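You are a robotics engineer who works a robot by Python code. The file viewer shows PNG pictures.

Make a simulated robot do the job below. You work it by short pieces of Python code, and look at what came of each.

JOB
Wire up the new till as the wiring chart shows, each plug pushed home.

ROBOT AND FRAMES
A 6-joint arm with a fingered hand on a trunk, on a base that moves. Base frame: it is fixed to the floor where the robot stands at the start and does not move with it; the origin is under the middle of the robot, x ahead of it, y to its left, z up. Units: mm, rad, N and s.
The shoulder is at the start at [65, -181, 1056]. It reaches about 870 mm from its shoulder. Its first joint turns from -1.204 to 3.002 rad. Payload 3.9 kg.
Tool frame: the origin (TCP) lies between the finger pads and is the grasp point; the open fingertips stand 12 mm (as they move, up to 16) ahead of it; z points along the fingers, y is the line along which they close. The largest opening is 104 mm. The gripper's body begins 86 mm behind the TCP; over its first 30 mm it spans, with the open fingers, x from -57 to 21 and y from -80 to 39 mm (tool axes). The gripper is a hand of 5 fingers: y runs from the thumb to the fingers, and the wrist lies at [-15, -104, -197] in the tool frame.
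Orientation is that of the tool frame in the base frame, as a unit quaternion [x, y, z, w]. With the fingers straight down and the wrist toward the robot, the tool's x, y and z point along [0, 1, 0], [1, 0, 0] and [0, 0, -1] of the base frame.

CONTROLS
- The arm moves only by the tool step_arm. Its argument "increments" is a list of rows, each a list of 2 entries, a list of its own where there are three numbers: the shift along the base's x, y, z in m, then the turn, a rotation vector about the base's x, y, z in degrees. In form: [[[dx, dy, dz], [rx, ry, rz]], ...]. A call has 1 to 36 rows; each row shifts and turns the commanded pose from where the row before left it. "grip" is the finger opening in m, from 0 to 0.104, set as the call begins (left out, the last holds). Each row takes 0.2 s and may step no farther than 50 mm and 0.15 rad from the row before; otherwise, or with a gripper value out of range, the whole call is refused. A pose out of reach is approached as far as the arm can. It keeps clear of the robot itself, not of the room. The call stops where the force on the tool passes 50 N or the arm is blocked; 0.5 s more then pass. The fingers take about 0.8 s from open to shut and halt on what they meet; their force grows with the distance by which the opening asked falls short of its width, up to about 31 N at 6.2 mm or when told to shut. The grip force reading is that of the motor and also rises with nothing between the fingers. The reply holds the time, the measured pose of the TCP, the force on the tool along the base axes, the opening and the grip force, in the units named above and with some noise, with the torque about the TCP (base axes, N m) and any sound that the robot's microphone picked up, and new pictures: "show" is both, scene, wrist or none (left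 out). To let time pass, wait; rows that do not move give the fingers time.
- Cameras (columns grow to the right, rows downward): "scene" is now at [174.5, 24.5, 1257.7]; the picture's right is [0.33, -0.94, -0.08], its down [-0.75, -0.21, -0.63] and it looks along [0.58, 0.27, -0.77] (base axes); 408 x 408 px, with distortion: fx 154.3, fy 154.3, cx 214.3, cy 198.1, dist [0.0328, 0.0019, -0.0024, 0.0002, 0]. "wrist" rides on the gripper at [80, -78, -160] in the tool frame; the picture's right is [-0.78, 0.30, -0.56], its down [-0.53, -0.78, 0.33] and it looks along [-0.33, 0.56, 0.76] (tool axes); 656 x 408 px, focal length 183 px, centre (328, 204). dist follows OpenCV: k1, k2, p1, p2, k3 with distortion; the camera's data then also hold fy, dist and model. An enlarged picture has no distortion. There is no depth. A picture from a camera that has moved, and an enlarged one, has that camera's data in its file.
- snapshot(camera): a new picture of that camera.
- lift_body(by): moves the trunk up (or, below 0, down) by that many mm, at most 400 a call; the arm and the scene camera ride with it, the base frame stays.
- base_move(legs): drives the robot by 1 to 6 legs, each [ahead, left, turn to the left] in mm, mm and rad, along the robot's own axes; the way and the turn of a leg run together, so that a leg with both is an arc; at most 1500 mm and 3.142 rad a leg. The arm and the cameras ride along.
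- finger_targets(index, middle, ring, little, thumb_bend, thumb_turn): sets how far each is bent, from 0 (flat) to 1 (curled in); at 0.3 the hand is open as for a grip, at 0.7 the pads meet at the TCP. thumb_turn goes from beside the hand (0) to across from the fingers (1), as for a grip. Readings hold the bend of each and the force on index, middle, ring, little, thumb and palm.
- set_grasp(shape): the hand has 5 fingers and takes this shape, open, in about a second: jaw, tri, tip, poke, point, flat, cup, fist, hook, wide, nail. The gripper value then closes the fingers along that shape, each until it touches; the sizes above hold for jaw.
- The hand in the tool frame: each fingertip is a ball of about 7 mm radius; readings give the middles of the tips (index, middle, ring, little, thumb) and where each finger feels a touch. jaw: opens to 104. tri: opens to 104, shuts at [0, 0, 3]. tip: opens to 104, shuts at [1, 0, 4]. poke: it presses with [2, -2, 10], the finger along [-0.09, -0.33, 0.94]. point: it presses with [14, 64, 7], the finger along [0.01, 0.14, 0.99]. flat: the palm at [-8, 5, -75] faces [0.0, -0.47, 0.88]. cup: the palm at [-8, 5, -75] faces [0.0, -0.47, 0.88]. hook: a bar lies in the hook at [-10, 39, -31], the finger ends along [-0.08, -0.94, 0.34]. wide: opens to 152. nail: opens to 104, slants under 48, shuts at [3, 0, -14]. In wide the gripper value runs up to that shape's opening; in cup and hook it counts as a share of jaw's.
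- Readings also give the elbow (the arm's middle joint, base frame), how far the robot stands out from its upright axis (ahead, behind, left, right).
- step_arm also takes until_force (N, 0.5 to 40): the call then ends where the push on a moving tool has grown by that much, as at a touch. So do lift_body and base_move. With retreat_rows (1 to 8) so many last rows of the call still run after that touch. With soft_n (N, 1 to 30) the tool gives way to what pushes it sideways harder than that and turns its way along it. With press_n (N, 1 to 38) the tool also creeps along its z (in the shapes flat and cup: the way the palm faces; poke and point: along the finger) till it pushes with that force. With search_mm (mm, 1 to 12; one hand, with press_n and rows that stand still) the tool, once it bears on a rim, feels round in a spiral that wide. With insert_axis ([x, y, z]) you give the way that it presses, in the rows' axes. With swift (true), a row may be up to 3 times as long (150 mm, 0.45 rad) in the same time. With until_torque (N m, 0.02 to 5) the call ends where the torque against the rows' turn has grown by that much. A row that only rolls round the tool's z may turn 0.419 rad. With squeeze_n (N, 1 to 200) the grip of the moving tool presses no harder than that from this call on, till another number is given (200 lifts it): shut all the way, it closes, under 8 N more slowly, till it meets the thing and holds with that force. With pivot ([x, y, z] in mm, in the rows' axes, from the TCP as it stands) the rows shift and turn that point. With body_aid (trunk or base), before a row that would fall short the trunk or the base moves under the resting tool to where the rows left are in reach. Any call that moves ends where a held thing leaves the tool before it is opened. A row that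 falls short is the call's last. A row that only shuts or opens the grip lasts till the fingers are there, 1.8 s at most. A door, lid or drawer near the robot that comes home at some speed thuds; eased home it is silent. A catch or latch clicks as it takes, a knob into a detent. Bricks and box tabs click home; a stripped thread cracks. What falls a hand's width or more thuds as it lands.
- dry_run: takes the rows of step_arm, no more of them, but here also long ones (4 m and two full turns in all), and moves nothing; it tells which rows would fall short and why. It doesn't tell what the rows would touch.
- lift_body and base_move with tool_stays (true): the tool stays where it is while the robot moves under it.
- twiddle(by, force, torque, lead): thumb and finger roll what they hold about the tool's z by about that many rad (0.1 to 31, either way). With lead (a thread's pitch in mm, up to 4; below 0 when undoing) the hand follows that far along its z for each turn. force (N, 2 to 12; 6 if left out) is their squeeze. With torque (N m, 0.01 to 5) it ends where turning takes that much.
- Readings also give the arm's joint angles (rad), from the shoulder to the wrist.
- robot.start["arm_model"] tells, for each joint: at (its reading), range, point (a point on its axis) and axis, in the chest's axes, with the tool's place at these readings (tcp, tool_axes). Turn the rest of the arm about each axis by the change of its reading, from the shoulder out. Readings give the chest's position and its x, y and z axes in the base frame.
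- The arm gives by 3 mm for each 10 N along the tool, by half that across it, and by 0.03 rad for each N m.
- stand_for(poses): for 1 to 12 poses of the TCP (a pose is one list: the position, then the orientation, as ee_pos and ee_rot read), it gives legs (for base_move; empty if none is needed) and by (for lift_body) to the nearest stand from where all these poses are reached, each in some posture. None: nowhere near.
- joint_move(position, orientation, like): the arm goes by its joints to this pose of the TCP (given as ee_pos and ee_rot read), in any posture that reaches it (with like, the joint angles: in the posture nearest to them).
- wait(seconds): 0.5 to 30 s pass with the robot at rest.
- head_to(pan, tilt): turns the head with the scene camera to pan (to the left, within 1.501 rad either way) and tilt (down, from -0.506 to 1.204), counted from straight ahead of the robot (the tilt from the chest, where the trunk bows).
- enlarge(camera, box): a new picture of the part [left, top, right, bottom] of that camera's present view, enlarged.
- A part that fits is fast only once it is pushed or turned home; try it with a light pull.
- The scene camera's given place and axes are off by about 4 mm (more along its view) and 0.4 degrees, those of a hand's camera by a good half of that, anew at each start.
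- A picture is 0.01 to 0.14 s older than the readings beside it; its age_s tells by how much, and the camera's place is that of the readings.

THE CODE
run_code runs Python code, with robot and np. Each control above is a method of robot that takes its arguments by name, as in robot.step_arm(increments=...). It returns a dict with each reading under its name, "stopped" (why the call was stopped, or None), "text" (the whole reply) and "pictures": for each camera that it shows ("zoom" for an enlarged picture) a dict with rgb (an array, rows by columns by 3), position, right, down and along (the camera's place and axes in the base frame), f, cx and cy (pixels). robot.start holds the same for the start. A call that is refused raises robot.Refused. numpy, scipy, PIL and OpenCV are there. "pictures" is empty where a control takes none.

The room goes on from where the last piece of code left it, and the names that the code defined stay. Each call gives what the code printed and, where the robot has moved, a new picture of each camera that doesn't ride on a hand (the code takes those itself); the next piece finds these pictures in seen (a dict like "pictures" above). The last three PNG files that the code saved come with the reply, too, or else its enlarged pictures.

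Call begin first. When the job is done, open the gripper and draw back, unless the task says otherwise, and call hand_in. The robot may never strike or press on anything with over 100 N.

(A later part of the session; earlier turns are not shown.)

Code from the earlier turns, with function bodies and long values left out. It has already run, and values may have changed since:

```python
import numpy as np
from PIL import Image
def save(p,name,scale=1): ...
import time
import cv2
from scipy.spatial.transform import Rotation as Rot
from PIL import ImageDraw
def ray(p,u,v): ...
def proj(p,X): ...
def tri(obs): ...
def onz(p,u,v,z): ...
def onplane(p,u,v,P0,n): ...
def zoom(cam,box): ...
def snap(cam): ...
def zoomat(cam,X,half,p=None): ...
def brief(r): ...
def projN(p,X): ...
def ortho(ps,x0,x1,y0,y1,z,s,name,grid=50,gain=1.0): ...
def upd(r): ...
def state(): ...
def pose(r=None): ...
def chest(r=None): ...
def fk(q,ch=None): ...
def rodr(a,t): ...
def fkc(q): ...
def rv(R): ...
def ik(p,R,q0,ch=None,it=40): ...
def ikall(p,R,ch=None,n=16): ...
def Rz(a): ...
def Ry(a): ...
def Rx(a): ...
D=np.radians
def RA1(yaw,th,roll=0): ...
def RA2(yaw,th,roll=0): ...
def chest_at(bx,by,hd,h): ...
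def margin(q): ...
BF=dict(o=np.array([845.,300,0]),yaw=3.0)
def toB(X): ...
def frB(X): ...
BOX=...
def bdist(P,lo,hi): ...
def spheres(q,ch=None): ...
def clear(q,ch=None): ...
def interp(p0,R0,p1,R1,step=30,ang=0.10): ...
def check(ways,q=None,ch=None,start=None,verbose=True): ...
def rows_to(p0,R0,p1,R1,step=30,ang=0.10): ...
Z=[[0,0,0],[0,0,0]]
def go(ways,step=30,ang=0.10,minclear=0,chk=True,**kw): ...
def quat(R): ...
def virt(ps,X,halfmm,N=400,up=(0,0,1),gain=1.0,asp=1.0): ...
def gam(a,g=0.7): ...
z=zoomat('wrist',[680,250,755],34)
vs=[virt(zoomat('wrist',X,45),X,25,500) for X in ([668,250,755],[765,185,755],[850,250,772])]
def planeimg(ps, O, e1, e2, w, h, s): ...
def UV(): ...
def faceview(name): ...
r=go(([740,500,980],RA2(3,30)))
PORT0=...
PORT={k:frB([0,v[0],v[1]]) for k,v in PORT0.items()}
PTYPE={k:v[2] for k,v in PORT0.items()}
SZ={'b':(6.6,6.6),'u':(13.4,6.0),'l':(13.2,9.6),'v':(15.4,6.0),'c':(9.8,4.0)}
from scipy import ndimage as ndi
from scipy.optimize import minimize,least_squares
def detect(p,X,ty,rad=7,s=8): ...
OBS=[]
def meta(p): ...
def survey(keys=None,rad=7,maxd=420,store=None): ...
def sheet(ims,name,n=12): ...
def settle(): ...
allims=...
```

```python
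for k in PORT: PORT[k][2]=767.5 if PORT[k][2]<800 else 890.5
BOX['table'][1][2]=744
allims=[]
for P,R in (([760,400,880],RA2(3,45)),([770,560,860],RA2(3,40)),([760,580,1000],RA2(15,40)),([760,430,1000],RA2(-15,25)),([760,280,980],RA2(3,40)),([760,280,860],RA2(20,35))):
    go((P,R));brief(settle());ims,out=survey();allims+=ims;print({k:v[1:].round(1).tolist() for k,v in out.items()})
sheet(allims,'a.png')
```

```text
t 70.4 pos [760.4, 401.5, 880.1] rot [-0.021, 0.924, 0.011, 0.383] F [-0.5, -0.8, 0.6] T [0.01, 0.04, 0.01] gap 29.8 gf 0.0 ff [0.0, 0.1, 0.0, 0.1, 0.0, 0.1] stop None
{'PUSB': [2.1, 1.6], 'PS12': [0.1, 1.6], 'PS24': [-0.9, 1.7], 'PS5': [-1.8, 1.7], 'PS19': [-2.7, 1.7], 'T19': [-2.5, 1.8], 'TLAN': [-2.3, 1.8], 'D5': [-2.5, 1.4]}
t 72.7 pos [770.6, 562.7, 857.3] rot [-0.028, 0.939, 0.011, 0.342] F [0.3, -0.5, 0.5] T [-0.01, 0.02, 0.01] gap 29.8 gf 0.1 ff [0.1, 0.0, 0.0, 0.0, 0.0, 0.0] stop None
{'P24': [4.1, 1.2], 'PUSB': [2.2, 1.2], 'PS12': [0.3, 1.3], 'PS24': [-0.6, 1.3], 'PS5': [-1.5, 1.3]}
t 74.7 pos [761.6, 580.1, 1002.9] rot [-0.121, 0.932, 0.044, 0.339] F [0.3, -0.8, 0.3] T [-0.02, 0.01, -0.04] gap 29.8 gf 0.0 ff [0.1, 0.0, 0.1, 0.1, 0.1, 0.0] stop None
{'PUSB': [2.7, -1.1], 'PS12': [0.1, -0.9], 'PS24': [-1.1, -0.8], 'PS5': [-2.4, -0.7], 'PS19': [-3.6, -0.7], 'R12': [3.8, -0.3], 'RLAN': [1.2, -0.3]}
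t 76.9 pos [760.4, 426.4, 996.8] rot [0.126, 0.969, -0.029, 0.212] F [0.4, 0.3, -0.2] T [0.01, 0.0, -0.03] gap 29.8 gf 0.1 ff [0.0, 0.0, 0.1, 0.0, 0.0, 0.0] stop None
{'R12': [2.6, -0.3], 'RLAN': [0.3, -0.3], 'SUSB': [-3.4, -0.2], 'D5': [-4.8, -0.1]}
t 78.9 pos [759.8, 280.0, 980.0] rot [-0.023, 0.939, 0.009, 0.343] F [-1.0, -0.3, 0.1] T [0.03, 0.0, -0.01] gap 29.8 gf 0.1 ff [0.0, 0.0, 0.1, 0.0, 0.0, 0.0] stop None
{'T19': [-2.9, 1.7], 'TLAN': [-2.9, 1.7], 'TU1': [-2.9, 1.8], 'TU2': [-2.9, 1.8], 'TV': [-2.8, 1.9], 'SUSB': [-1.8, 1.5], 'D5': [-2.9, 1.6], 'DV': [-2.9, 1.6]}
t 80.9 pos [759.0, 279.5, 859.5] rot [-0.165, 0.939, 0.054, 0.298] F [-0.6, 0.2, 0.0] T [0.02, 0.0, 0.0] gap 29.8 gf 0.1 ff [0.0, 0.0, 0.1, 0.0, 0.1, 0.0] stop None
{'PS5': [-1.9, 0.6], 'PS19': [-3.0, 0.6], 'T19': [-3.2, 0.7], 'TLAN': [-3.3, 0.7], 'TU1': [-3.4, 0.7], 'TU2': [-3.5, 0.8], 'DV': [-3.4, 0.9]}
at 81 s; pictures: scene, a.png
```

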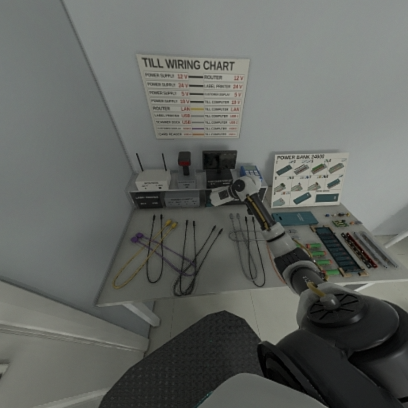

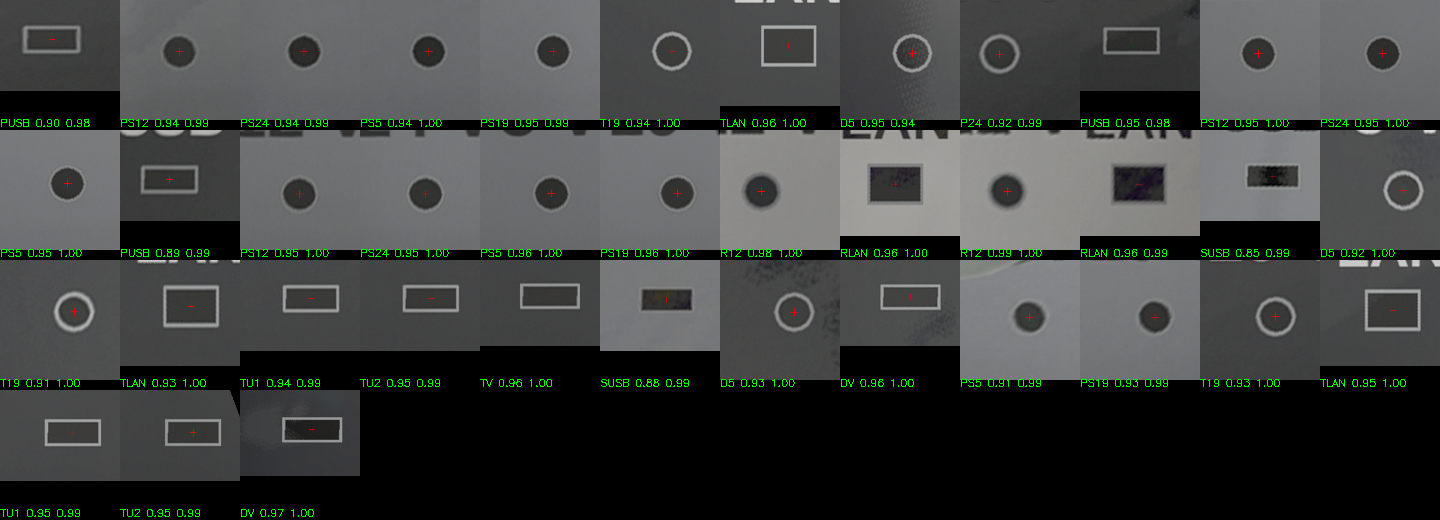

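```python
allims=[]
for P,R in (([780,150,860],RA2(-20,35)),([780,150,990],RA2(-20,25)),([790,60,980],RA2(-5,35)),([790,40,860],RA2(3,40)),([780,150,900],RA2(-40,10))):
    try:
        go((P,R))
    except RuntimeError as e: print(e);continue
    brief(settle());ims,out=survey();allims+=ims;print({k:v[1:].round(1).tolist() for k,v in out.items()})
sheet(allims,'a.png')
```

```text
t 83.3 pos [779.9, 153.1, 863.0] rot [0.164, 0.941, -0.05, 0.292] F [-1.6, 0.0, -1.1] T [-0.03, 0.0, -0.03] gap 29.8 gf 0.0 ff [0.0, 0.1, 0.1, 0.1, 0.1, 0.0] stop None
{'PS19': [-3.9, 1.5], 'T19': [-3.6, 1.6], 'TLAN': [-3.5, 1.7], 'TU1': [-3.3, 1.7], 'TU2': [-3.1, 1.8], 'TV': [-2.9, 1.8], 'TC': [-2.7, 1.9], 'SUSB': [-2.8, 1.0], 'D5': [-3.5, 1.1]}
t 85.2 pos [779.1, 149.8, 988.8] rot [0.169, 0.961, -0.04, 0.213] F [0.2, 0.3, -0.6] T [-0.04, 0.01, 0.02] gap 29.8 gf 0.0 ff [0.0, 0.0, 0.0, 0.0, 0.1, 0.0] stop None
{'TU1': [-3.8, 0.7], 'TU2': [-3.8, 0.5], 'TV': [-3.9, 0.5], 'D5': [-3.6, 0.8], 'DV': [-3.7, 0.7], 'CR': [-3.0, 0.6]}
IK fail at [787.27  82.45 982.2 ] [ 0.19  1.31  0.    1.83  1.4  -0.95 -0.83] None
check failed
t 87.5 pos [790.1, 37.4, 858.5] rot [-0.026, 0.938, 0.008, 0.345] F [0.9, 0.3, 0.2] T [0.0, 0.0, -0.02] gap 30.4 gf 0.1 ff [0.0, 0.0, 0.1, 0.0, 0.0, 0.0] stop None
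{'TLAN': [-3.8, 0.9], 'TU1': [-3.8, 0.9], 'TU2': [-3.8, 1.0], 'TV': [-3.8, 1.1], 'TC': [-3.7, 1.1], 'D5': [-3.7, 0.8]}
t 90.5 pos [781.9, 152.6, 904.9] rot [0.34, 0.936, -0.029, 0.082] F [-0.2, -1.1, 0.1] T [0.01, -0.03, 0.01] gap 30.4 gf 0.1 ff [0.0, 0.1, 0.1, 0.0, 0.1, 0.1] stop None
{'PS19': [-2.8, 1.5], 'T19': [-3.0, 1.4], 'TLAN': [-3.0, 1.5], 'TU1': [-3.2, 1.4], 'TU2': [-3.3, 1.4], 'SUSB': [-1.5, 1.5], 'D5': [-2.9, 1.6]}
at 91 s; pictures: scene, a.png
```

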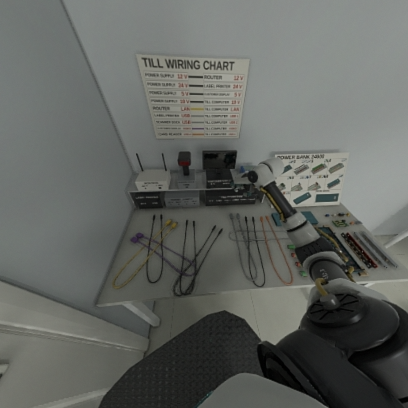

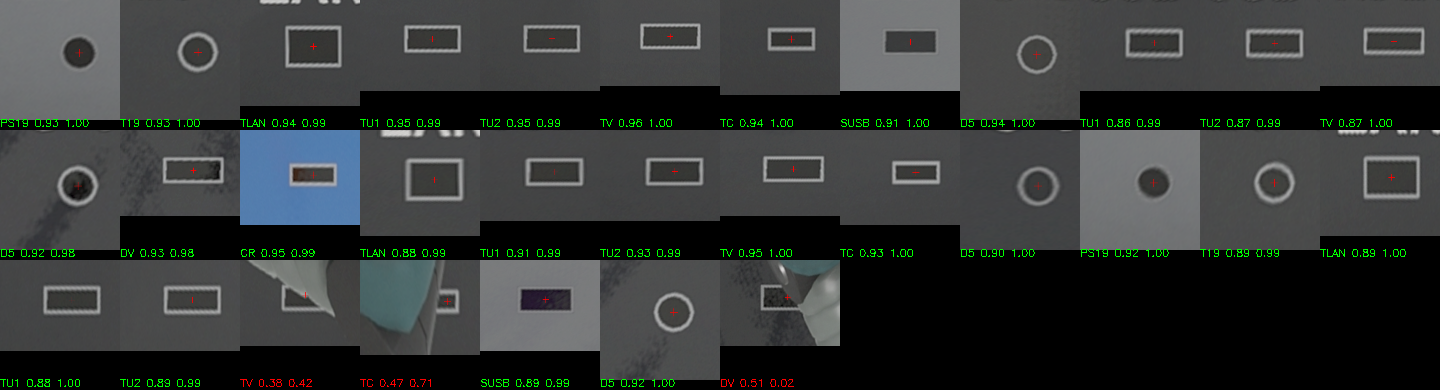

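```python
keys=list(PORT)
views=[];vi=[]
for k,m,uv in OBS:
    key=tuple(np.round(m['position'],0))
    f=[i for i,v in enumerate(views) if np.linalg.norm(np.array(v)-m['position'])<1]
    if not f: views.append(tuple(m['position']));f=[len(views)-1]
    vi.append(f[0])
def camR(m): return np.array([m['right'],m['down'],m['along']]).T
def corr(m,c,pv=None):
    R=camR(m);n=dict(m);n['position']=m['position']+R@c[:3];R2=R@Rot.from_rotvec(c[3:6]).as_matrix()
    if pv is not None:
        n['position']=n['position']+pv[:3];R2=Rot.from_rotvec(pv[3:]).as_matrix()@R2
    n['right'],n['down'],n['along']=R2.T;return n
def unpack(x):
    c=x[:6];yaw=x[6];P={k:frB([0,0,0])+Rz(D(yaw))@np.array([x[7]+x[10+18+i]*0,x[10+i],x[8] if PORT[k][2]<800 else x[9]]) for i,k in enumerate(keys)}
    return c,P,x[46:].reshape(-1,6)
def resid(x):
    c,P,pv=unpack(x);r=[]
    for (k,m,uv),i in zip(OBS,vi):
        r+=list((proj(corr(m,c,pv[i]),P[k])-uv)/0.6)
    return np.r_[r,c[:3]/2.5,c[3:]/0.004,(pv[:,:3]/0.5).ravel(),(pv[:,3:]/0.002).ravel(),x[28:46]]
x0=np.r_[np.zeros(6),3,0,768,891,[toB(PORT[k])[1] for k in keys],np.zeros(18),np.zeros(6*len(views))]
o=least_squares(resid,x0,x_scale='jac');c,P,pv=unpack(o.x)
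print('rms px',np.sqrt(np.mean(resid(o.x)[:2*len(OBS)]**2))*.6,'cam',c[:3],c[3:]*1000,'yaw,u,z',o.x[6:10]);print(dict(zip(keys,o.x[10:28].round(1))));print(pv*[1,1,1,1000,1000,1000])
cov=np.linalg.inv(o.jac.T@o.jac);print(np.sqrt(np.diag(cov))[:11])
```

```text
rms px 0.08816594552619766 cam [ 2.43  0.72 -1.98] [ 0.32  0.04 -0.28] yaw,u,z [  3.07  -0.11 771.32 894.42]
{'P24': np.float64(366.3), 'PUSB': np.float64(306.3), 'PS12': np.float64(222.2), 'PS24': np.float64(178.1), 'PS5': np.float64(134.1), 'PS19': np.float64(90.0), 'T19': np.float64(-4.0), 'TLAN': np.float64(-52.1), 'TU1': np.float64(-100.2), 'TU2': np.float64(-148.2), 'TV': np.float64(-196.3), 'TC': np.float64(-244.3), 'R12': np.float64(326.4), 'RLAN': np.float64(256.2), 'SUSB': np.float64(121.0), 'D5': np.float64(-14.1), 'DV': np.float64(-84.1), 'CR': np.float64(-229.4)}
[[ 0.08  0.13  0.14  0.66 -0.8   0.48]
 [ 0.03 -0.29  0.36 -0.37 -1.55 -1.21]
 [-0.24 -0.28 -0.05 -0.44  1.   -0.93]
 [-0.43 -0.23  0.11 -0.47  0.72 -0.34]
 [ 0.37  0.16  0.13  0.57 -1.22 -0.25]
 [ 0.2   0.52  0.06  1.5  -0.97  1.71]
 [ 0.19 -0.16 -0.37 -0.22  0.63 -0.63]
 [-0.06  0.11 -0.05  0.08 -0.03  0.03]
 [-0.56 -0.4   0.16  0.49  1.08 -0.47]
 [ 0.13  0.14  0.01  0.11 -0.2   1.36]
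 [ 0.01  0.03  0.    0.57 -0.   -0.29]
 [ 0.28  0.26 -0.5   0.01  1.17  0.52]]
[1.15 0.77 1.22 0.   0.   0.   0.1  0.73 1.49 1.47 1.28]
at 91 s; pictures: none, as the robot has not moved
```

```python
CAMC=c.copy();PORT={k:v.copy() for k,v in P.items()};BF['o']=frB([o.x[7],0,0]);BF['yaw']=float(o.x[6])
_snap,_zoom=snap,zoom
def snap(cam):
    p=robot.snapshot(camera=cam)['pictures'][cam];return corr(p,CAMC) if cam=='wrist' else p
def zoom(cam,box):
    p=robot.enlarge(camera=cam,box=[float(b) for b in box])['pictures']['zoom'];return corr(p,CAMC) if cam=='wrist' else p
go(([700,260,900],RA2(3,45)));settle()
def gridimg(a,w,h,s,c0=(0,0),g=10):
    im=Image.fromarray(a);d=ImageDraw.Draw(im,'RGBA')
    for x in np.arange(np.ceil((c0[0]-w/2)/g)*g,c0[0]+w/2,g):
        u=(x-c0[0]+w/2)*s;d.line([(u,0),(u,im.height)],fill=(0,255,255,45));d.text((u,0),'%d'%x,fill='yellow')
    for y in np.arange(np.ceil((c0[1]-h/2)/g)*g,c0[1]+h/2,g):
        v=(c0[1]+h/2-y)*s;d.line([(0,v),(im.width,v)],fill=(0,255,255,45));d.text((0,v),'%d'%y,fill='yellow')
    return np.array(im)
ims=[]
for sh in ('tip','nail','tri'):
    upd(robot.set_grasp(shape=sh));r=upd(robot.step_arm(increments=[Z]*3,grip=0.014));p,R=pose();print(r['fingertips'],r['bend'])
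    z=zoomat('wrist',p+R@[0,0,-25],68)
    ims.append(gridimg(gam(planeimg(z,p+R@[0,0,-30],-R[:,1],-R[:,2],130,110,4)),130,110,4,(0,30)))
sheet(ims,'a.png')
```

```text
[[0.8, 12.5, 3.8], [-9.4, -4.4, -47.0], [-25.1, -7.4, -54.3], [-36.8, -8.3, -61.1], [-0.3, -14.9, 3.2]] [0.64, 0.93, 0.95, 0.96, 0.65, 1.0]
[[2.7, 14.3, -13.3], [-7.3, -3.9, -46.8], [-25.1, -7.4, -54.3], [-35.9, -8.0, -61.6], [2.9, -14.9, -14.8]] [0.73, 0.93, 0.95, 0.96, 0.5, 1.0]
[[9.5, 15.0, 3.6], [-9.0, 14.4, 3.7], [-25.6, -8.1, -55.6], [-36.2, -8.0, -61.4], [-0.2, -14.4, 2.9]] [0.64, 0.65, 0.95, 0.97, 0.65, 1.0]
at 104 s; pictures: scene, a.png
```

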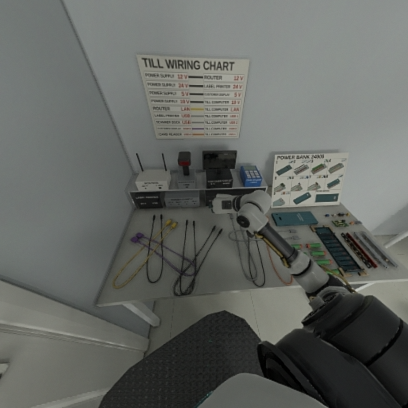

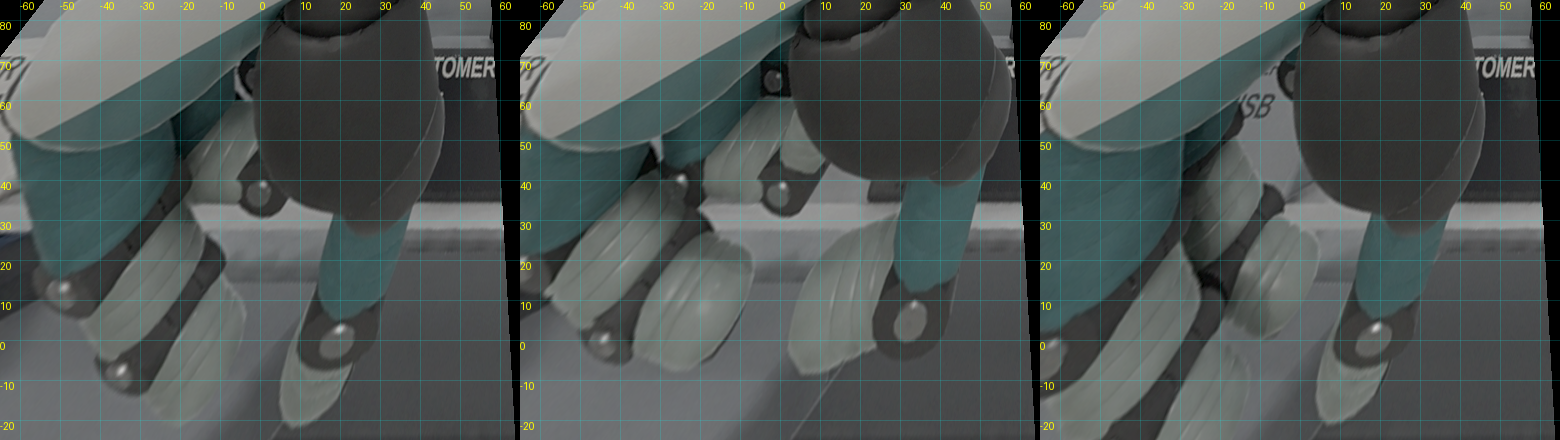

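```python
upd(robot.set_grasp(shape='tip'));upd(robot.step_arm(increments=[Z]*3,grip=0.014))
def goto(P,R,tol=0.6,n=3,**kw):
    r=go((P,R),**kw)
    for i in range(n):
        r=settle();p,Rm=pose();e=np.asarray(P)-p;w=rv(R@Rm.T)
        if np.linalg.norm(e)<tol and np.linalg.norm(w)<0.006:break
        r=upd(robot.step_arm(increments=[[(e/1000).tolist(),np.degrees(w).tolist()],Z]))
    return r
r=go(([770,320,800],RA2(3,40)));brief(r)
for i in range(3):brief(settle())
r=upd(robot.step_arm(increments=[[[0,0,-0.025],[0,0,0]],Z,Z]));brief(r)
r=upd(robot.step_arm(increments=[[[0,0,-0.002],[0,0,0]]]*16,until_force=2));brief(r);print(r['text'])
p,R=pose();print([p+R@np.array(f) for f in r['fingertips']])
save(zoomat('wrist',p,50),'a.png',2)
```

```text
t 108.4 pos [770.4, 319.3, 802.4] rot [-0.026, 0.939, 0.012, 0.343] F [0.5, 0.7, 0.3] T [0.02, 0.01, -0.08] gap 15.3 gf 0.0 ff [0.0, 0.0, 0.0, 0.0, 0.0, 0.0] stop None
t 109.6 pos [770.8, 318.9, 802.4] rot [-0.025, 0.939, 0.013, 0.343] F [0.5, -0.6, 1.3] T [-0.01, 0.01, -0.03] gap 15.3 gf 0.1 ff [0.0, 0.0, 0.1, 0.0, 0.0, 0.0] stop None
t 110.1 pos [771.1, 318.1, 801.9] rot [-0.025, 0.939, 0.013, 0.343] F [-1.6, -0.1, 0.3] T [0.04, -0.04, 0.01] gap 15.3 gf 0.0 ff [0.0, 0.1, 0.0, 0.0, 0.0, 0.0] stop None
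t 110.6 pos [771.1, 318.1, 801.9] rot [-0.025, 0.939, 0.013, 0.343] F [-0.2, 0.8, -0.7] T [0.0, -0.01, 0.0] gap 15.3 gf 0.1 ff [0.1, 0.1, 0.0, 0.1, 0.1, 0.0] stop None
t 111.4 pos [771.4, 319.1, 776.0] rot [-0.025, 0.939, 0.013, 0.343] F [0.0, 1.2, -0.4] T [0.03, 0.0, -0.04] gap 15.3 gf 0.0 ff [0.1, 0.0, 0.0, 0.0, 0.1, 0.0] stop None
t 114.7 pos [771.5, 319.2, 751.4] rot [-0.025, 0.939, 0.012, 0.343] F [-0.2, 0.0, 0.6] T [0.01, -0.01, 0.01] gap 15.2 gf 0.1 ff [0.4, 0.0, 0.0, 0.1, 0.4, 0.0] stop stopped in row 14: the force on the tool changed by as much as was asked; the commanded pose now lies on the row's line, as far along as the tool got
time_s: 114.7
ee_pos: [771.5, 319.2, 751.4]
ee_rot: [-0.025, 0.939, 0.012, 0.343]
wrist_force: [-0.2, 0.0, 0.6]
wrist_torque: [0.01, -0.01, 0.01]
finger_gap: 15.2
gripper_force: 0.1
shape: tip
bend: [0.64, 0.93, 0.95, 0.96, 0.64, 1.0]
finger forces: [0.4, 0.0, 0.0, 0.1, 0.4, 0.0]
fingertips: [[0.1, 14.4, 3.9], [-9.2, -3.6, -46.6], [-25.2, -6.7, -54.9], [-35.7, -7.2, -62.4], [0.1, -15.0, 2.9]]
touch: [[2.9, 16.1, 11.7], -, -, -, [3.3, -18.1, 11.8]]
joint angles: [0.332, 0.281, 0.0, 1.541, 0.719, -0.993, -1.497]
elbow: [358.6, 131.3, 895.2]
joints allow a turn about the tool's z of: [0.873, -1.92]
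trunk travel left (down, up): [-301.0, 156.0]
robot x, y, heading: [105.5, 314.6, 0.463]
stands out: [620.0, 316.0, 284.0, 393.0]
chest position: [100.8, 304.5, 1197.4]
chest axes: [[0.8928, 0.4454, -0.0667], [-0.4463, 0.8949, 0.0027], [0.0608, 0.0274, 0.9978]]
head pan, tilt: [-0.497, 0.702]
stopped in row 14: the force on the tool changed by as much as was asked; the commanded pose now lies on the row's line, as far along as the tool got
[array([773.14, 333.73, 748.43]), array([748.74, 314.11, 792.93]), array([755.78, 311.31, 809.58]), array([759.  , 310.92, 822.08]), array([774.12, 304.33, 749.04])]
at 115 s; pictures: scene, a.png
```

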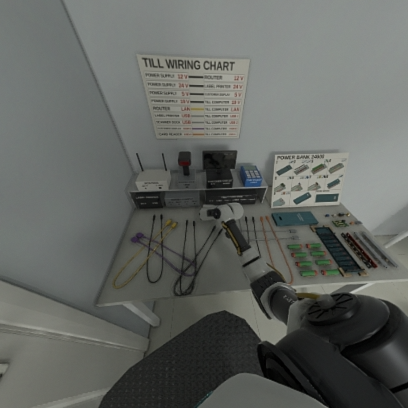

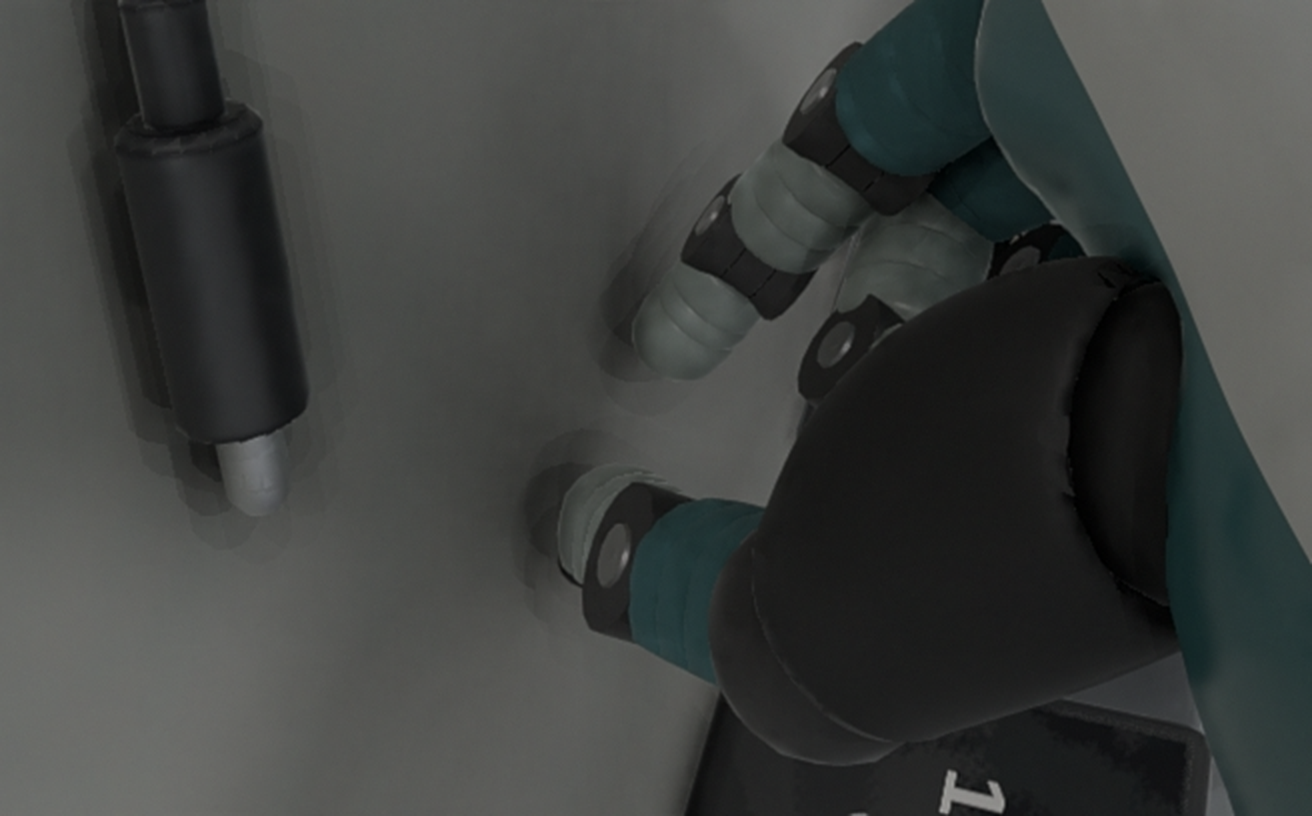

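```python
go(([760,320,860],RA2(3,40)),minclear=-5)
CAMC0=CAMC.copy();CAMC=np.zeros(6)
allims=[]
for P,R in (([740,330,880],RA2(3,70)),([740,330,900],RA2(3,50,30)),([760,300,880],RA2(3,10,30)),([740,300,880],RA2(3,45,-30)),([720,300,900],RA2(-40,45,-20)),([740,350,900],RA2(-50,60,0)),([740,300,880],RA2(40,50,0)),([740,300,880],RA2(3,5,0))):
    try: go((P,R),minclear=25)
    except RuntimeError as e: print(e);continue
    settle();brief(state());ims,out=survey(maxd=350);allims+=ims;print({k:v[1:].round(1).tolist() for k,v in out.items()})
sheet(allims,'a.png')
```

```text
t 118.6 pos [740.7, 324.9, 879.5] rot [-0.019, 0.818, 0.015, 0.575] F [0.8, 0.1, -0.1] T [-0.01, 0.0, -0.02] gap 15.7 gf 0.0 ff [0.0, 0.0, 0.0, 0.0, 0.1, 0.1] stop None
{'PS19': [0.7, -2.3], 'T19': [1.3, -2.3], 'TLAN': [1.6, -2.4], 'TU1': [1.9, -2.4], 'D5': [1.3, -3.1]}
t 121.5 pos [738.4, 331.3, 899.7] rot [0.086, 0.88, 0.243, 0.4] F [0.1, 0.2, -0.2] T [-0.01, 0.0, -0.01] gap 15.7 gf 0.0 ff [0.0, 0.1, 0.0, 0.1, 0.0, 0.0] stop None
{'PS19': [1.0, -2.0], 'T19': [1.3, -2.1], 'TLAN': [1.4, -2.2], 'SUSB': [1.0, -2.4], 'D5': [1.2, -2.5]}
t 124.5 pos [761.3, 300.2, 880.2] rot [-0.001, 0.962, 0.263, 0.076] F [-0.5, 0.2, -0.3] T [0.03, -0.02, -0.01] gap 15.7 gf 0.1 ff [0.0, 0.0, 0.0, 0.0, 0.0, 0.1] stop None
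{'T19': [3.8, -3.3], 'TLAN': [3.3, -3.4]}
t 128.6 pos [740.2, 300.8, 879.9] rot [-0.125, 0.888, -0.231, 0.378] F [-0.4, 0.0, 0.2] T [-0.01, 0.0, 0.01] gap 15.7 gf 0.0 ff [0.0, 0.0, 0.1, 0.0, 0.1, 0.0] stop None
{'T19': [-0.3, -4.7], 'TLAN': [-0.4, -4.7], 'D5': [-0.3, -4.4], 'DV': [-0.5, -4.5]}
t 131.6 pos [720.2, 299.8, 900.4] rot [0.248, 0.878, -0.28, 0.299] F [0.4, 0.5, 0.1] T [-0.01, 0.03, 0.02] gap 15.7 gf 0.1 ff [0.0, 0.0, 0.0, 0.1, 0.0, 0.0] stop None
{'SUSB': [-1.5, -3.7]}
t 133.5 pos [724.1, 309.6, 901.1] rot [0.272, 0.864, -0.267, 0.329] F [0.1, -0.8, 0.9] T [-0.01, -0.02, 0.02] gap 15.7 gf 0.0 ff [0.1, 0.0, 0.0, 0.0, 0.0, 0.0] stop None
{'RLAN': [-0.0, -2.2], 'SUSB': [0.3, -2.4]}
t 137.9 pos [741.4, 299.4, 880.1] rot [-0.31, 0.852, 0.146, 0.395] F [-0.2, 0.0, -0.4] T [0.01, -0.01, -0.03] gap 15.7 gf 0.0 ff [0.0, 0.0, 0.0, 0.0, 0.0, 0.1] stop None
{'T19': [0.6, -3.9], 'TLAN': [0.6, -4.0], 'TU1': [0.6, -4.1], 'D5': [0.4, -3.9]}
t 141.5 pos [740.3, 301.2, 879.1] rot [-0.027, 0.999, -0.002, 0.045] F [0.3, -0.7, 0.3] T [-0.01, -0.03, 0.01] gap 15.7 gf 0.0 ff [0.0, 0.0, 0.1, 0.0, 0.1, 0.0] stop None
{'T19': [1.9, -4.4], 'TLAN': [1.6, -4.6], 'TU1': [1.3, -4.7]}
at 142 s; pictures: scene, a.png
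```

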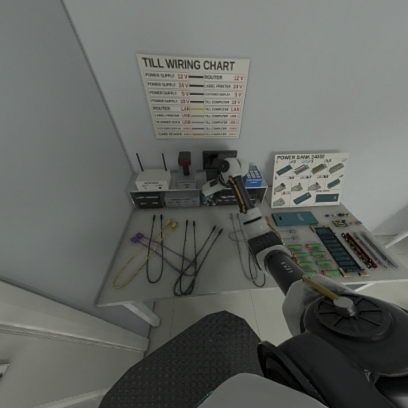

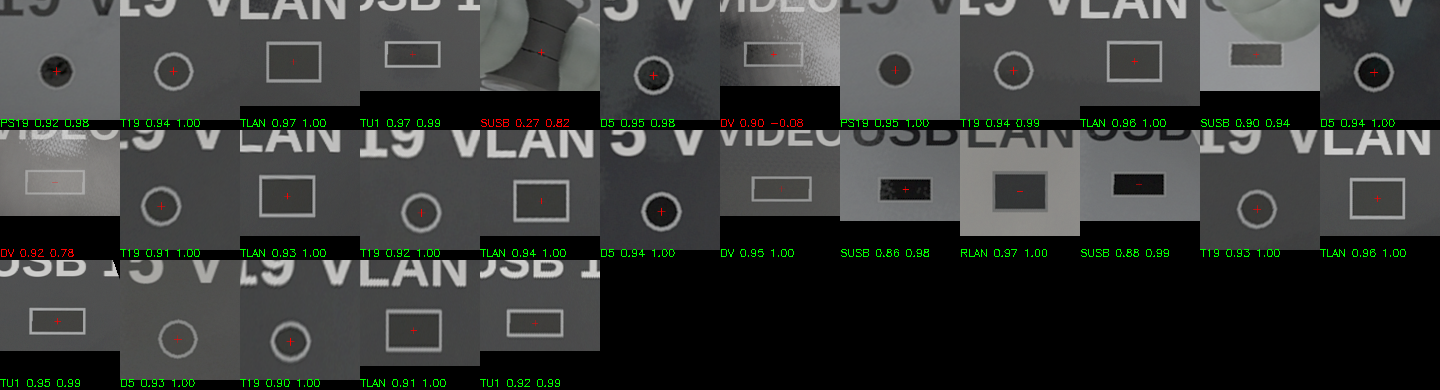

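```python
views=[];vi=[]
for k,m,uv in OBS:
    f=[i for i,v in enumerate(views) if np.linalg.norm(np.array(v)-m['position'])<1]
    if not f: views.append(tuple(m['position']));f=[len(views)-1]
    vi.append(f[0])
x0=np.r_[np.zeros(6),3,0,768,891,[toB(PORT[k])[1] for k in keys],np.zeros(18),np.zeros(6*len(views))]
o=least_squares(resid,x0,x_scale='jac');c,P,pv=unpack(o.x)
print('rms px',np.sqrt(np.mean(resid(o.x)[:2*len(OBS)]**2))*.6,'cam',c[:3],c[3:]*1000,'yaw,u,z',o.x[6:10]);print(o.x[10:28].round(1));print(pv*[1,1,1,1000,1000,1000])
cov=np.linalg.inv(o.jac.T@o.jac);print(np.sqrt(np.diag(cov))[:11])
CAMC=c.copy();PORT={k:v.copy() for k,v in P.items()};BF['o']=frB([o.x[7],0,0]);BF['yaw']=float(o.x[6])
w=snap('wrist');p,R=pose();print(R.T@(w['position']-p))
```

```text
rms px 0.10124801700559716 cam [ 2.22  1.08 -1.79] [-0.27 -0.07 -0.29] yaw,u,z [  3.04   0.2  770.91 894.02]
[ 366.   306.   221.9  177.8  133.8   89.7   -4.4  -52.4 -100.5 -148.6 -196.6 -244.6  326.2  255.9  120.7  -14.4  -84.5 -229.8]
[[ 0.05  0.17  0.11  0.94 -0.57  0.54]
 [ 0.01 -0.28  0.25 -0.32 -1.08 -1.17]
 [-0.32 -0.29 -0.13 -0.21  1.47 -0.83]
 [-0.46 -0.19  0.04 -0.27  1.06 -0.31]
 [ 0.28  0.19  0.07  0.56 -0.97 -0.26]
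 [ 0.22  0.59  0.05  1.91 -0.96  1.72]
 [ 0.08 -0.2  -0.47  0.05  0.98 -0.48]
 [-0.18 -0.01 -0.11  0.34  0.61  0.07]
 [-0.59 -0.33  0.07  0.8   1.27 -0.33]
 [ 0.14  0.17 -0.05  0.53 -0.12  1.4 ]
 [-0.14  0.   -0.08  0.74  0.52 -0.02]
 [ 0.4   0.28 -0.52  0.42  0.83  0.34]
 [-0.16 -0.26  0.07 -0.18 -0.15 -1.18]
 [ 0.05  0.39  0.18 -0.06 -0.35  1.17]
 [ 0.27 -0.18 -0.11 -1.18 -0.53 -1.13]
 [ 0.4  -0.12  0.32 -0.   -2.24 -0.59]
 [-0.01  0.38  0.2   0.71 -0.94  1.77]
 [ 0.03 -0.26 -0.3  -0.88  1.38 -1.35]
 [-0.06  0.16  0.42  0.02 -1.6   1.47]
 [ 0.   -0.2   0.   -1.05 -0.03 -0.4 ]]
[0.5  0.44 0.47 0.   0.   0.   0.08 0.44 0.53 0.5  0.85]
[  78.92  -79.98 -162.91]
at 142 s; pictures: none, as the robot has not moved
```

```python
go(([800,140,830],RA2(3,10)),minclear=10);settle();brief(state())
XS=[[745,-14,748],[740,20,748],[742,105,748],[765,145,748]]
W1=[zoomat('wrist',X,40) for X in XS]
V1=[virt(w,X,30,400,up=(1,0,0)) for w,X in zip(W1,XS)]
go(([770,130,790],RA2(3,40)),minclear=10);settle();brief(state())
W2=[zoomat('wrist',X,45) for X in XS]
V2=[virt(w,X,30,400) for w,X in zip(W2,XS)]
sheet([gam(v['rgb']) for v in V1+V2],'a.png',4)
```

```text
t 144.2 pos [797.7, 140.2, 826.1] rot [-0.027, 0.996, 0.003, 0.084] F [-0.2, -0.6, -1.0] T [0.04, 0.01, 0.01] gap 15.7 gf 0.0 ff [0.1, 0.1, 0.1, 0.0, 0.1, 0.0] stop None
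t 146.8 pos [772.5, 129.6, 794.8] rot [-0.022, 0.938, 0.012, 0.345] F [0.8, -1.3, -0.2] T [-0.01, -0.02, 0.0] gap 15.7 gf 0.0 ff [0.0, 0.0, 0.0, 0.1, 0.1, 0.1] stop None
at 147 s; pictures: scene, a.png
```

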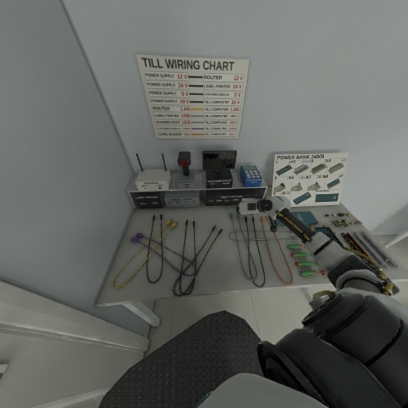

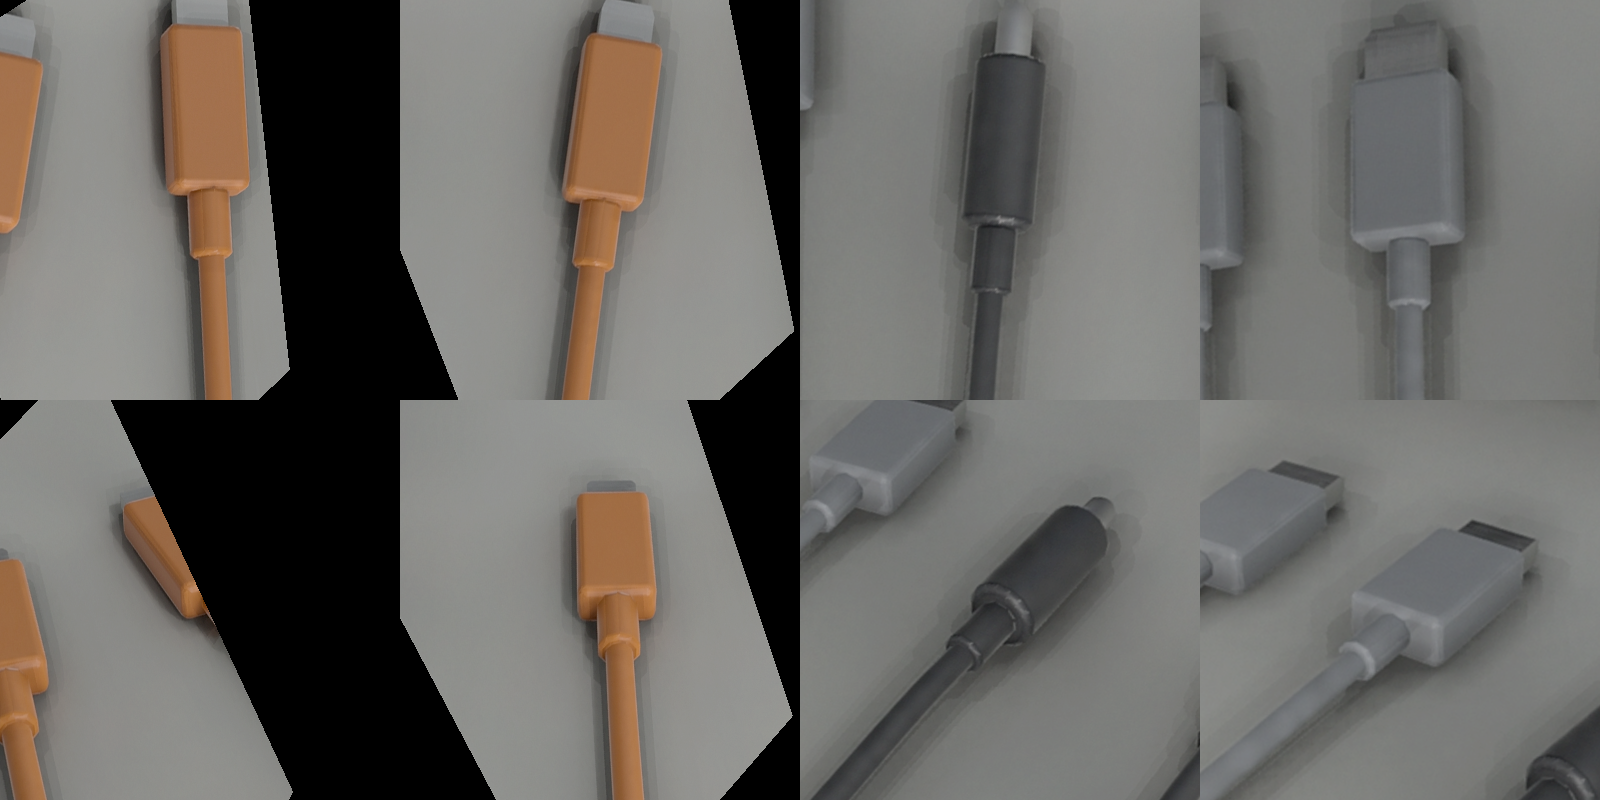

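```python
def T2(i,a,b): 
    X,e=tri([(V1[i],a[0]%400,a[1]%400),(V2[i],b[0]%400,b[1]%400)]);return X,e[0]
for n,i,a,b in [('oRL',1,(566,192),(579,589)),('oRR',1,(643,203),(655,588)),('oFL',1,(589,35),(579,493)),('oFR',1,(661,43),(648,492)),('oTL',1,(603,1),(587,481)),('oTR',1,(655,6),(635,481)),('orel',1,(592,265),(619,648)),
 ('brel',2,(990,289),(965,652)),('brear',2,(997,220),(1002,614)),('bfront',2,(1012,60),(1085,533)),('btipc',2,(1015,18),(1099,511)),
 ('uRL',3,(1352,235),(1353,595)),('uRR',3,(1455,230),(1440,625)),('uFL',3,(1352,78),(1447,527)),('uFR',3,(1450,70),(1524,555)),('uTL',3,(1365,30),(1472,520)),('uTR',3,(1440,21),(1536,541)),('urel',3,(1409,303),(1358,661))]:
    print(n,*T2(i,a,b))
go(([790,330,830],RA2(3,10)),minclear=10);settle();brief(state())
XS=[[690,280,748],[670,247,748],[720,385,748],[720,423,748]]
W3=[zoomat('wrist',X,40) for X in XS]
V3=[virt(w,X,32,400,up=(1,0,0)) for w,X in zip(W3,XS)]
go(([760,600,840],RA2(3,15)),minclear=10);settle();brief(state())
XS=[[705,485,750],[725,517,750],[645,640,750],[622,658,750]]
W4=[zoomat('wrist',X,45) for X in XS]
V4=[virt(w,X,32,400,up=(1,0,0)) for w,X in zip(W4,XS)]
sheet([gam(v['rgb']) for v in V3+V4],'a.png',4)
```

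```text
oRL [740.66  24.15 749.81] 1.168562686505407
oRR [739.33  12.68 749.62] 0.9750764238456878
oFL [765.32  20.55 748.75] 1.180339985522248
oFR [764.75   9.13 747.99] 1.265274049807552
oTL [771.61  18.13 746.33] 1.0385540696538174
oTR [771.47   9.78 745.45] 1.0076667412655833
orel [730.19  19.84 747.04] 1.1283453571476758
brel [728.86 105.31 748.14] 1.1488148424966431
brear [739.26 104.41 747.7 ] 1.06862301491198
bfront [764.17 101.93 747.06] 1.3521341484093181
btipc [770.68 101.79 747.22] 0.968223038719556
uRL [760.16 151.18 749.45] 0.9272876944097633
uRR [758.88 134.61 750.86] 0.6221633299399446
uFL [785.21 150.99 749.4 ] 1.33902958873147
uFR [784.07 135.43 749.74] 0.7545856344752797
uTL [793.81 150.73 746.51] 0.6734196805821319
uTR [793.36 138.22 746.77] 0.5856398092965792
urel [749.7  142.99 746.77] 1.0209892397917382
t 149.8 pos [788.2, 331.9, 828.4] rot [-0.026, 0.996, 0.0, 0.086] F [0.4, 0.2, -0.4] T [0.01, 0.02, 0.03] gap 15.7 gf 0.2 ff [0.0, 0.0, 0.0, 0.1, 0.1, 0.0] stop None
t 153.1 pos [761.9, 595.5, 842.3] rot [-0.026, 0.991, 0.004, 0.131] F [0.6, -0.3, 0.1] T [-0.01, -0.01, 0.02] gap 15.7 gf 0.1 ff [0.0, 0.1, 0.1, 0.0, 0.0, 0.0] stop None
at 153 s; pictures: scene, a.png
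```

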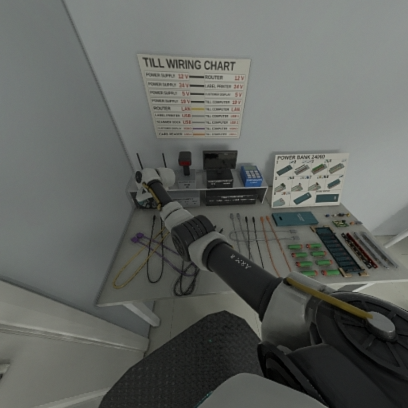

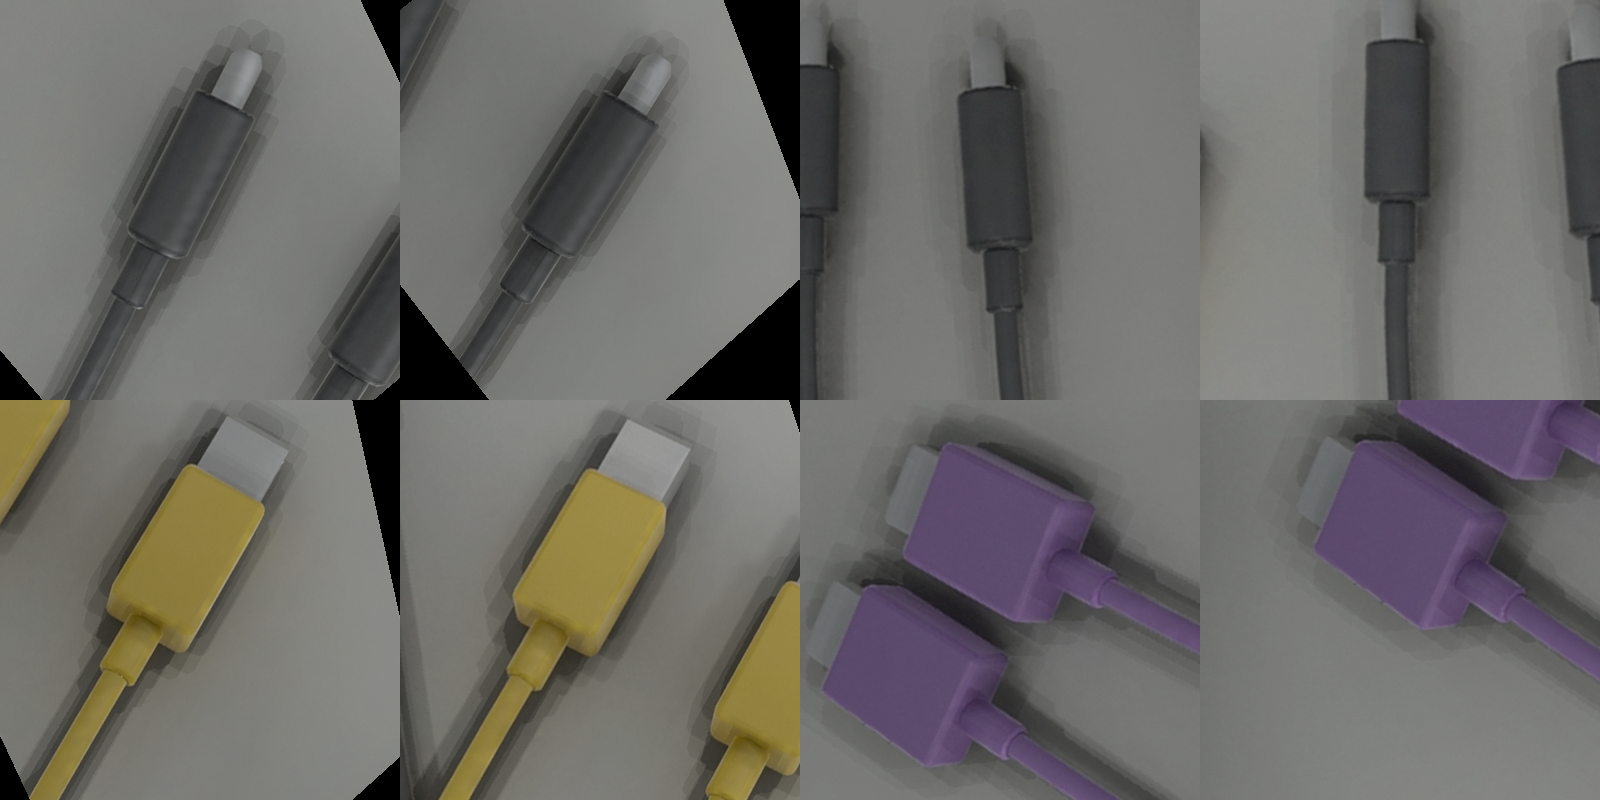

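```python
from scipy.spatial import ConvexHull
TZ=742.0
DIM={'b':dict(L=25,W=10,H=10,Lt=9,Wt=5.5,Ht=5.5),'c':dict(L=25,W=12,H=7,Lt=6.5,Wt=8.3,Ht=2.6),'u':dict(L=25,W=16,H=8,Lt=9,Wt=12,Ht=4.5),
     'l':dict(L=25,W=15,H=12,Lt=11,Wt=11.7,Ht=8),'v':dict(L=25,W=20,H=10,Lt=8,Wt=14,Ht=4.5)}
_sph=np.array([[np.sin(a)*np.cos(b),np.sin(a)*np.sin(b),np.cos(a)] for a in np.linspace(0,np.pi/2,4) for b in np.linspace(0,np.pi/2,4)])
def rbox(x0,x1,W,H,r):
    out=[]
    for sx in(-1,1):
        for sy in(-1,1):
            for sz in(-1,1):
                s=np.array([sx,sy,sz]);out.append(np.array([(x0+x1)/2,0,0])+s*(np.array([(x1-x0)/2,W/2,H/2])-r)+r*_sph*s)
    return np.vstack(out)
def cyl(prof):
    a=np.linspace(0,2*np.pi,32,endpoint=False)
    return np.vstack([np.c_[np.full(32,x),r*np.cos(a),r*np.sin(a)] for x,r in prof])
def parts(ty,d=None):
    d=d or DIM[ty];L=d['L']
    rel=cyl([(-L-10,2.4),(-L-9.5,3),(-L,3)])
    if ty=='b':
        R=d['W']/2;rt=d['Wt']/2
        return [rel,cyl([(-L,R-1),(-L+.3,R-.3),(-L+1,R),(-1,R),(-.3,R-.3),(0,R-1)]),cyl([(0,rt)]+[(d['Lt']-rt+rt*np.sin(a),rt*np.cos(a)) for a in np.linspace(0,1.5,5)])]
    return [rel,rbox(-L,0,d['W'],d['H'],1.4),rbox(0,d['Lt'],d['Wt'],d['Ht'],0.2 if ty!='c' else 0.8)]
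def contour(V,ty,T,R,d=None,sp=5,occ=None):
    ps=parts(ty,d);H=[]
    for P in ps:
        u,v=projN(V,T+P@R.T);uv=np.c_[u,v].astype(float);h=ConvexHull(uv);H.append((uv,h))
    cam=R.T@(V['position']-T);xs=[-30,-12,4];out=[]
    for i,(P,(uv,h)) in enumerate(zip(ps,H)):
        vs=h.vertices;seg=np.linalg.norm(uv[np.roll(vs,-1)]-uv[vs],axis=1);cum=np.r_[0,np.cumsum(seg)]
        for s in np.arange(0,cum[-1],sp):
            j=min(np.searchsorted(cum,s,'right')-1,len(vs)-1);a,b=vs[j],vs[(j+1)%len(vs)];t=(s-cum[j])/max(seg[j],1e-9)
            q=uv[a]*(1-t)+uv[b]*t;e=(uv[b]-uv[a])/max(seg[j],1e-9);ok=True
            for k,(uv2,h2) in enumerate(H):
                if k!=i and (h2.equations[:,:2]@q+h2.equations[:,2]).max()<1.5:
                    behind=cam[0]<-25
                    front_of=(k<i) if behind else ((k>i) if cam[0]>0 else k==1)
                    if front_of or (k==1):ok=False
            if ok: out.append((i,a,b,t,q[0],q[1],e[1],-e[0]))
    o=np.array(out)
    if occ is not None: o=o[[not occ(q) for q in o[:,4:6]]]
    return o
def cpts(o,ty,d=None):
    ps=parts(ty,d);return np.array([ps[int(i)][int(a)]*(1-t)+ps[int(i)][int(b)]*t for i,a,b,t in o[:,:4]])
def edgesearch(V,o,rad):
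    if 'lab' not in V:
        lab=cv2.cvtColor(gam(V['rgb']),cv2.COLOR_RGB2LAB).astype(np.float32)*[1,2,2];V['lab']=[ndi.gaussian_filter(lab[...,c],1.0) for c in range(3)]
    ss=np.arange(-rad-1,rad+1.01,0.5);q=o[:,4:6];n=o[:,6:8];tg=np.c_[-n[:,1],n[:,0]];prof=0
    for tt in(-2,0,2):
        pts=q[:,None]+n[:,None]*ss[None,:,None]+tg[:,None]*tt
        prof=prof+np.stack([ndi.map_coordinates(c,[pts[...,1],pts[...,0]],order=1,mode='nearest') for c in V['lab']],-1)/3
    g=np.linalg.norm(prof[:,4:]-prof[:,:-4],axis=-1);s2=ss[2:-2]
    j=(np.minimum(g,25+0.2*g)*np.exp(-s2**2/(2*(rad*0.9)**2))).argmax(1);gm=g[np.arange(len(j)),j]
    return q+n*s2[j][:,None],np.clip((gm-2)/8,0,1)
def fit(Vs,ty,T,R,sig,rads=(14,10,7,5,4,3),freed=(),occ=None,Rp=None):
    # sig: prior sigmas for 3 shifts (in Rp axes) and 3 turns
    if isinstance(Vs,dict):Vs=[Vs]
    d0=dict(DIM[ty]);x=np.zeros(6+len(freed));Rp=R if Rp is None else Rp;sig=np.r_[sig,[1.0]*len(freed)]
    def st(x):
        d=dict(d0)
        for k,v in zip(freed,x[6:]):d[k]+=v
        return T+Rp@x[:3],Rot.from_rotvec(Rp@x[3:6]).as_matrix()@R,d
    for rad in rads:
        T1,R1,d=st(x);data=[]
        for V in Vs:
            o=contour(V,ty,T1,R1,d,occ=occ);q,w=edgesearch(V,o,rad);data.append((V,o,q,w,cpts(o,ty,d)))
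        def res(x):
            T1,R1,d=st(x);r=[]
            for V,o,q,w,P in data:
                if freed:P=cpts(o,ty,d)
                dd=T1+P@R1.T-V['position'];c2=dd@V['along'];uv=np.c_[V['cx']+V['f']*(dd@V['right'])/c2,V['cy']+V['f']*(dd@V['down'])/c2]
                e=((uv-q)*o[:,6:8]).sum(1)/max(rad/3,1)
                r.append(0.5*w*np.sign(e)*np.sqrt(np.log1p(e*e))*1.5)
            return np.r_[np.concatenate(r),x/sig]
        so=least_squares(res,x,x_scale=sig,max_nfev=15);x=so.x
    T1,R1,d=st(x);return T1,R1,d,x
def overlay(V,ty,T,R,d=None,col=(255,0,0),im=None,occ=None):
    im=gam(V['rgb']).copy() if im is None else im
    for q in contour(V,ty,T,R,d,sp=6,occ=occ)[:,4:6]: cv2.circle(im,(int(round(q[0])),int(round(q[1]))),1,col,-1)
    return im
def tablefit(V,ty,rear,front,freed=(),sz=0.2):
    H=DIM[ty]['H'];zz=TZ+(H/2 if ty=='b' else H);a=onz(V,*rear,zz);b=onz(V,*front,zz);yaw=np.arctan2(*(b-a)[1::-1]);R=Rz(yaw)
    T=(a+b)/2+R[:,0]*DIM[ty]['L']/2;T[2]=TZ+H/2
    return fit(V,ty,T,R,[3,3,sz,.01,.03,.1],freed=freed)
ims=[]
for V,ty,a,b in ((V3[0],'b',(156,245),(225,104)),(V3[2],'b',(199,243),(190,90)),(V1[1],'c',(204,197),(225,39)),(V1[3],'u',(203,232),(201,74)),(V4[0],'l',(148,212),(227,85)),(V4[1],'l',(150,210),(226,88)),(V4[2],'v',(238,162),(120,100)),(V4[3],'v',(248,172),(135,97))):
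    T,R,d,x=tablefit(V,ty,a,b,freed=('L','W','Lt','Wt') if ty=='b' else('L','W','H','Lt','Wt','Ht'));print(ty,T,x[:6],{k:round(float(v),1) for k,v in d.items()});ims.append(overlay(V,ty,T,R,d))
sheet(ims,'a.png',4)
```

```text
b [705.57 275.95 747.  ] [ 0.37  0.05 -0.   -0.   -0.02 -0.01] {'L': 25.8, 'W': 10.3, 'H': 10.0, 'Lt': 9.4, 'Wt': 5.5, 'Ht': 5.5}
b [737.91 387.68 746.99] [-0.22  0.29 -0.01  0.   -0.01  0.01] {'L': 25.6, 'W': 10.4, 'H': 10.0, 'Lt': 8.9, 'Wt': 5.5, 'Ht': 5.5}
c [765.28  15.92 745.52] [ 0.39 -0.24  0.02  0.    0.01 -0.01] {'L': 25.7, 'W': 11.9, 'H': 7.0, 'Lt': 6.5, 'Wt': 8.3, 'Ht': 2.9}
u [784.01 144.7  746.03] [-0.24  0.73  0.03  0.    0.02  0.  ] {'L': 25.4, 'W': 16.2, 'H': 8.1, 'Lt': 9.0, 'Wt': 12.1, 'Ht': 4.5}
l [723.43 480.98 748.01] [ 0.18  0.17  0.01 -0.    0.02  0.02] {'L': 25.8, 'W': 15.0, 'H': 12.7, 'Lt': 10.9, 'Wt': 11.7, 'Ht': 8.0}
l [743.32 512.53 748.02] [0.11 0.32 0.02 0.   0.02 0.04] {'L': 25.8, 'W': 15.0, 'H': 12.3, 'Lt': 11.0, 'Wt': 11.7, 'Ht': 8.5}
v [661.15 653.26 747.01] [-0.9  -0.19  0.01 -0.    0.05  0.01] {'L': 25.5, 'W': 21.1, 'H': 11.0, 'Lt': 7.6, 'Wt': 13.8, 'Ht': 5.0}
v [638.58 669.35 747.02] [-0.04 -0.19  0.02 -0.01  0.03  0.  ] {'L': 25.9, 'W': 21.0, 'H': 10.4, 'Lt': 7.8, 'Wt': 13.9, 'Ht': 5.0}
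at 153 s; pictures: a.png
```

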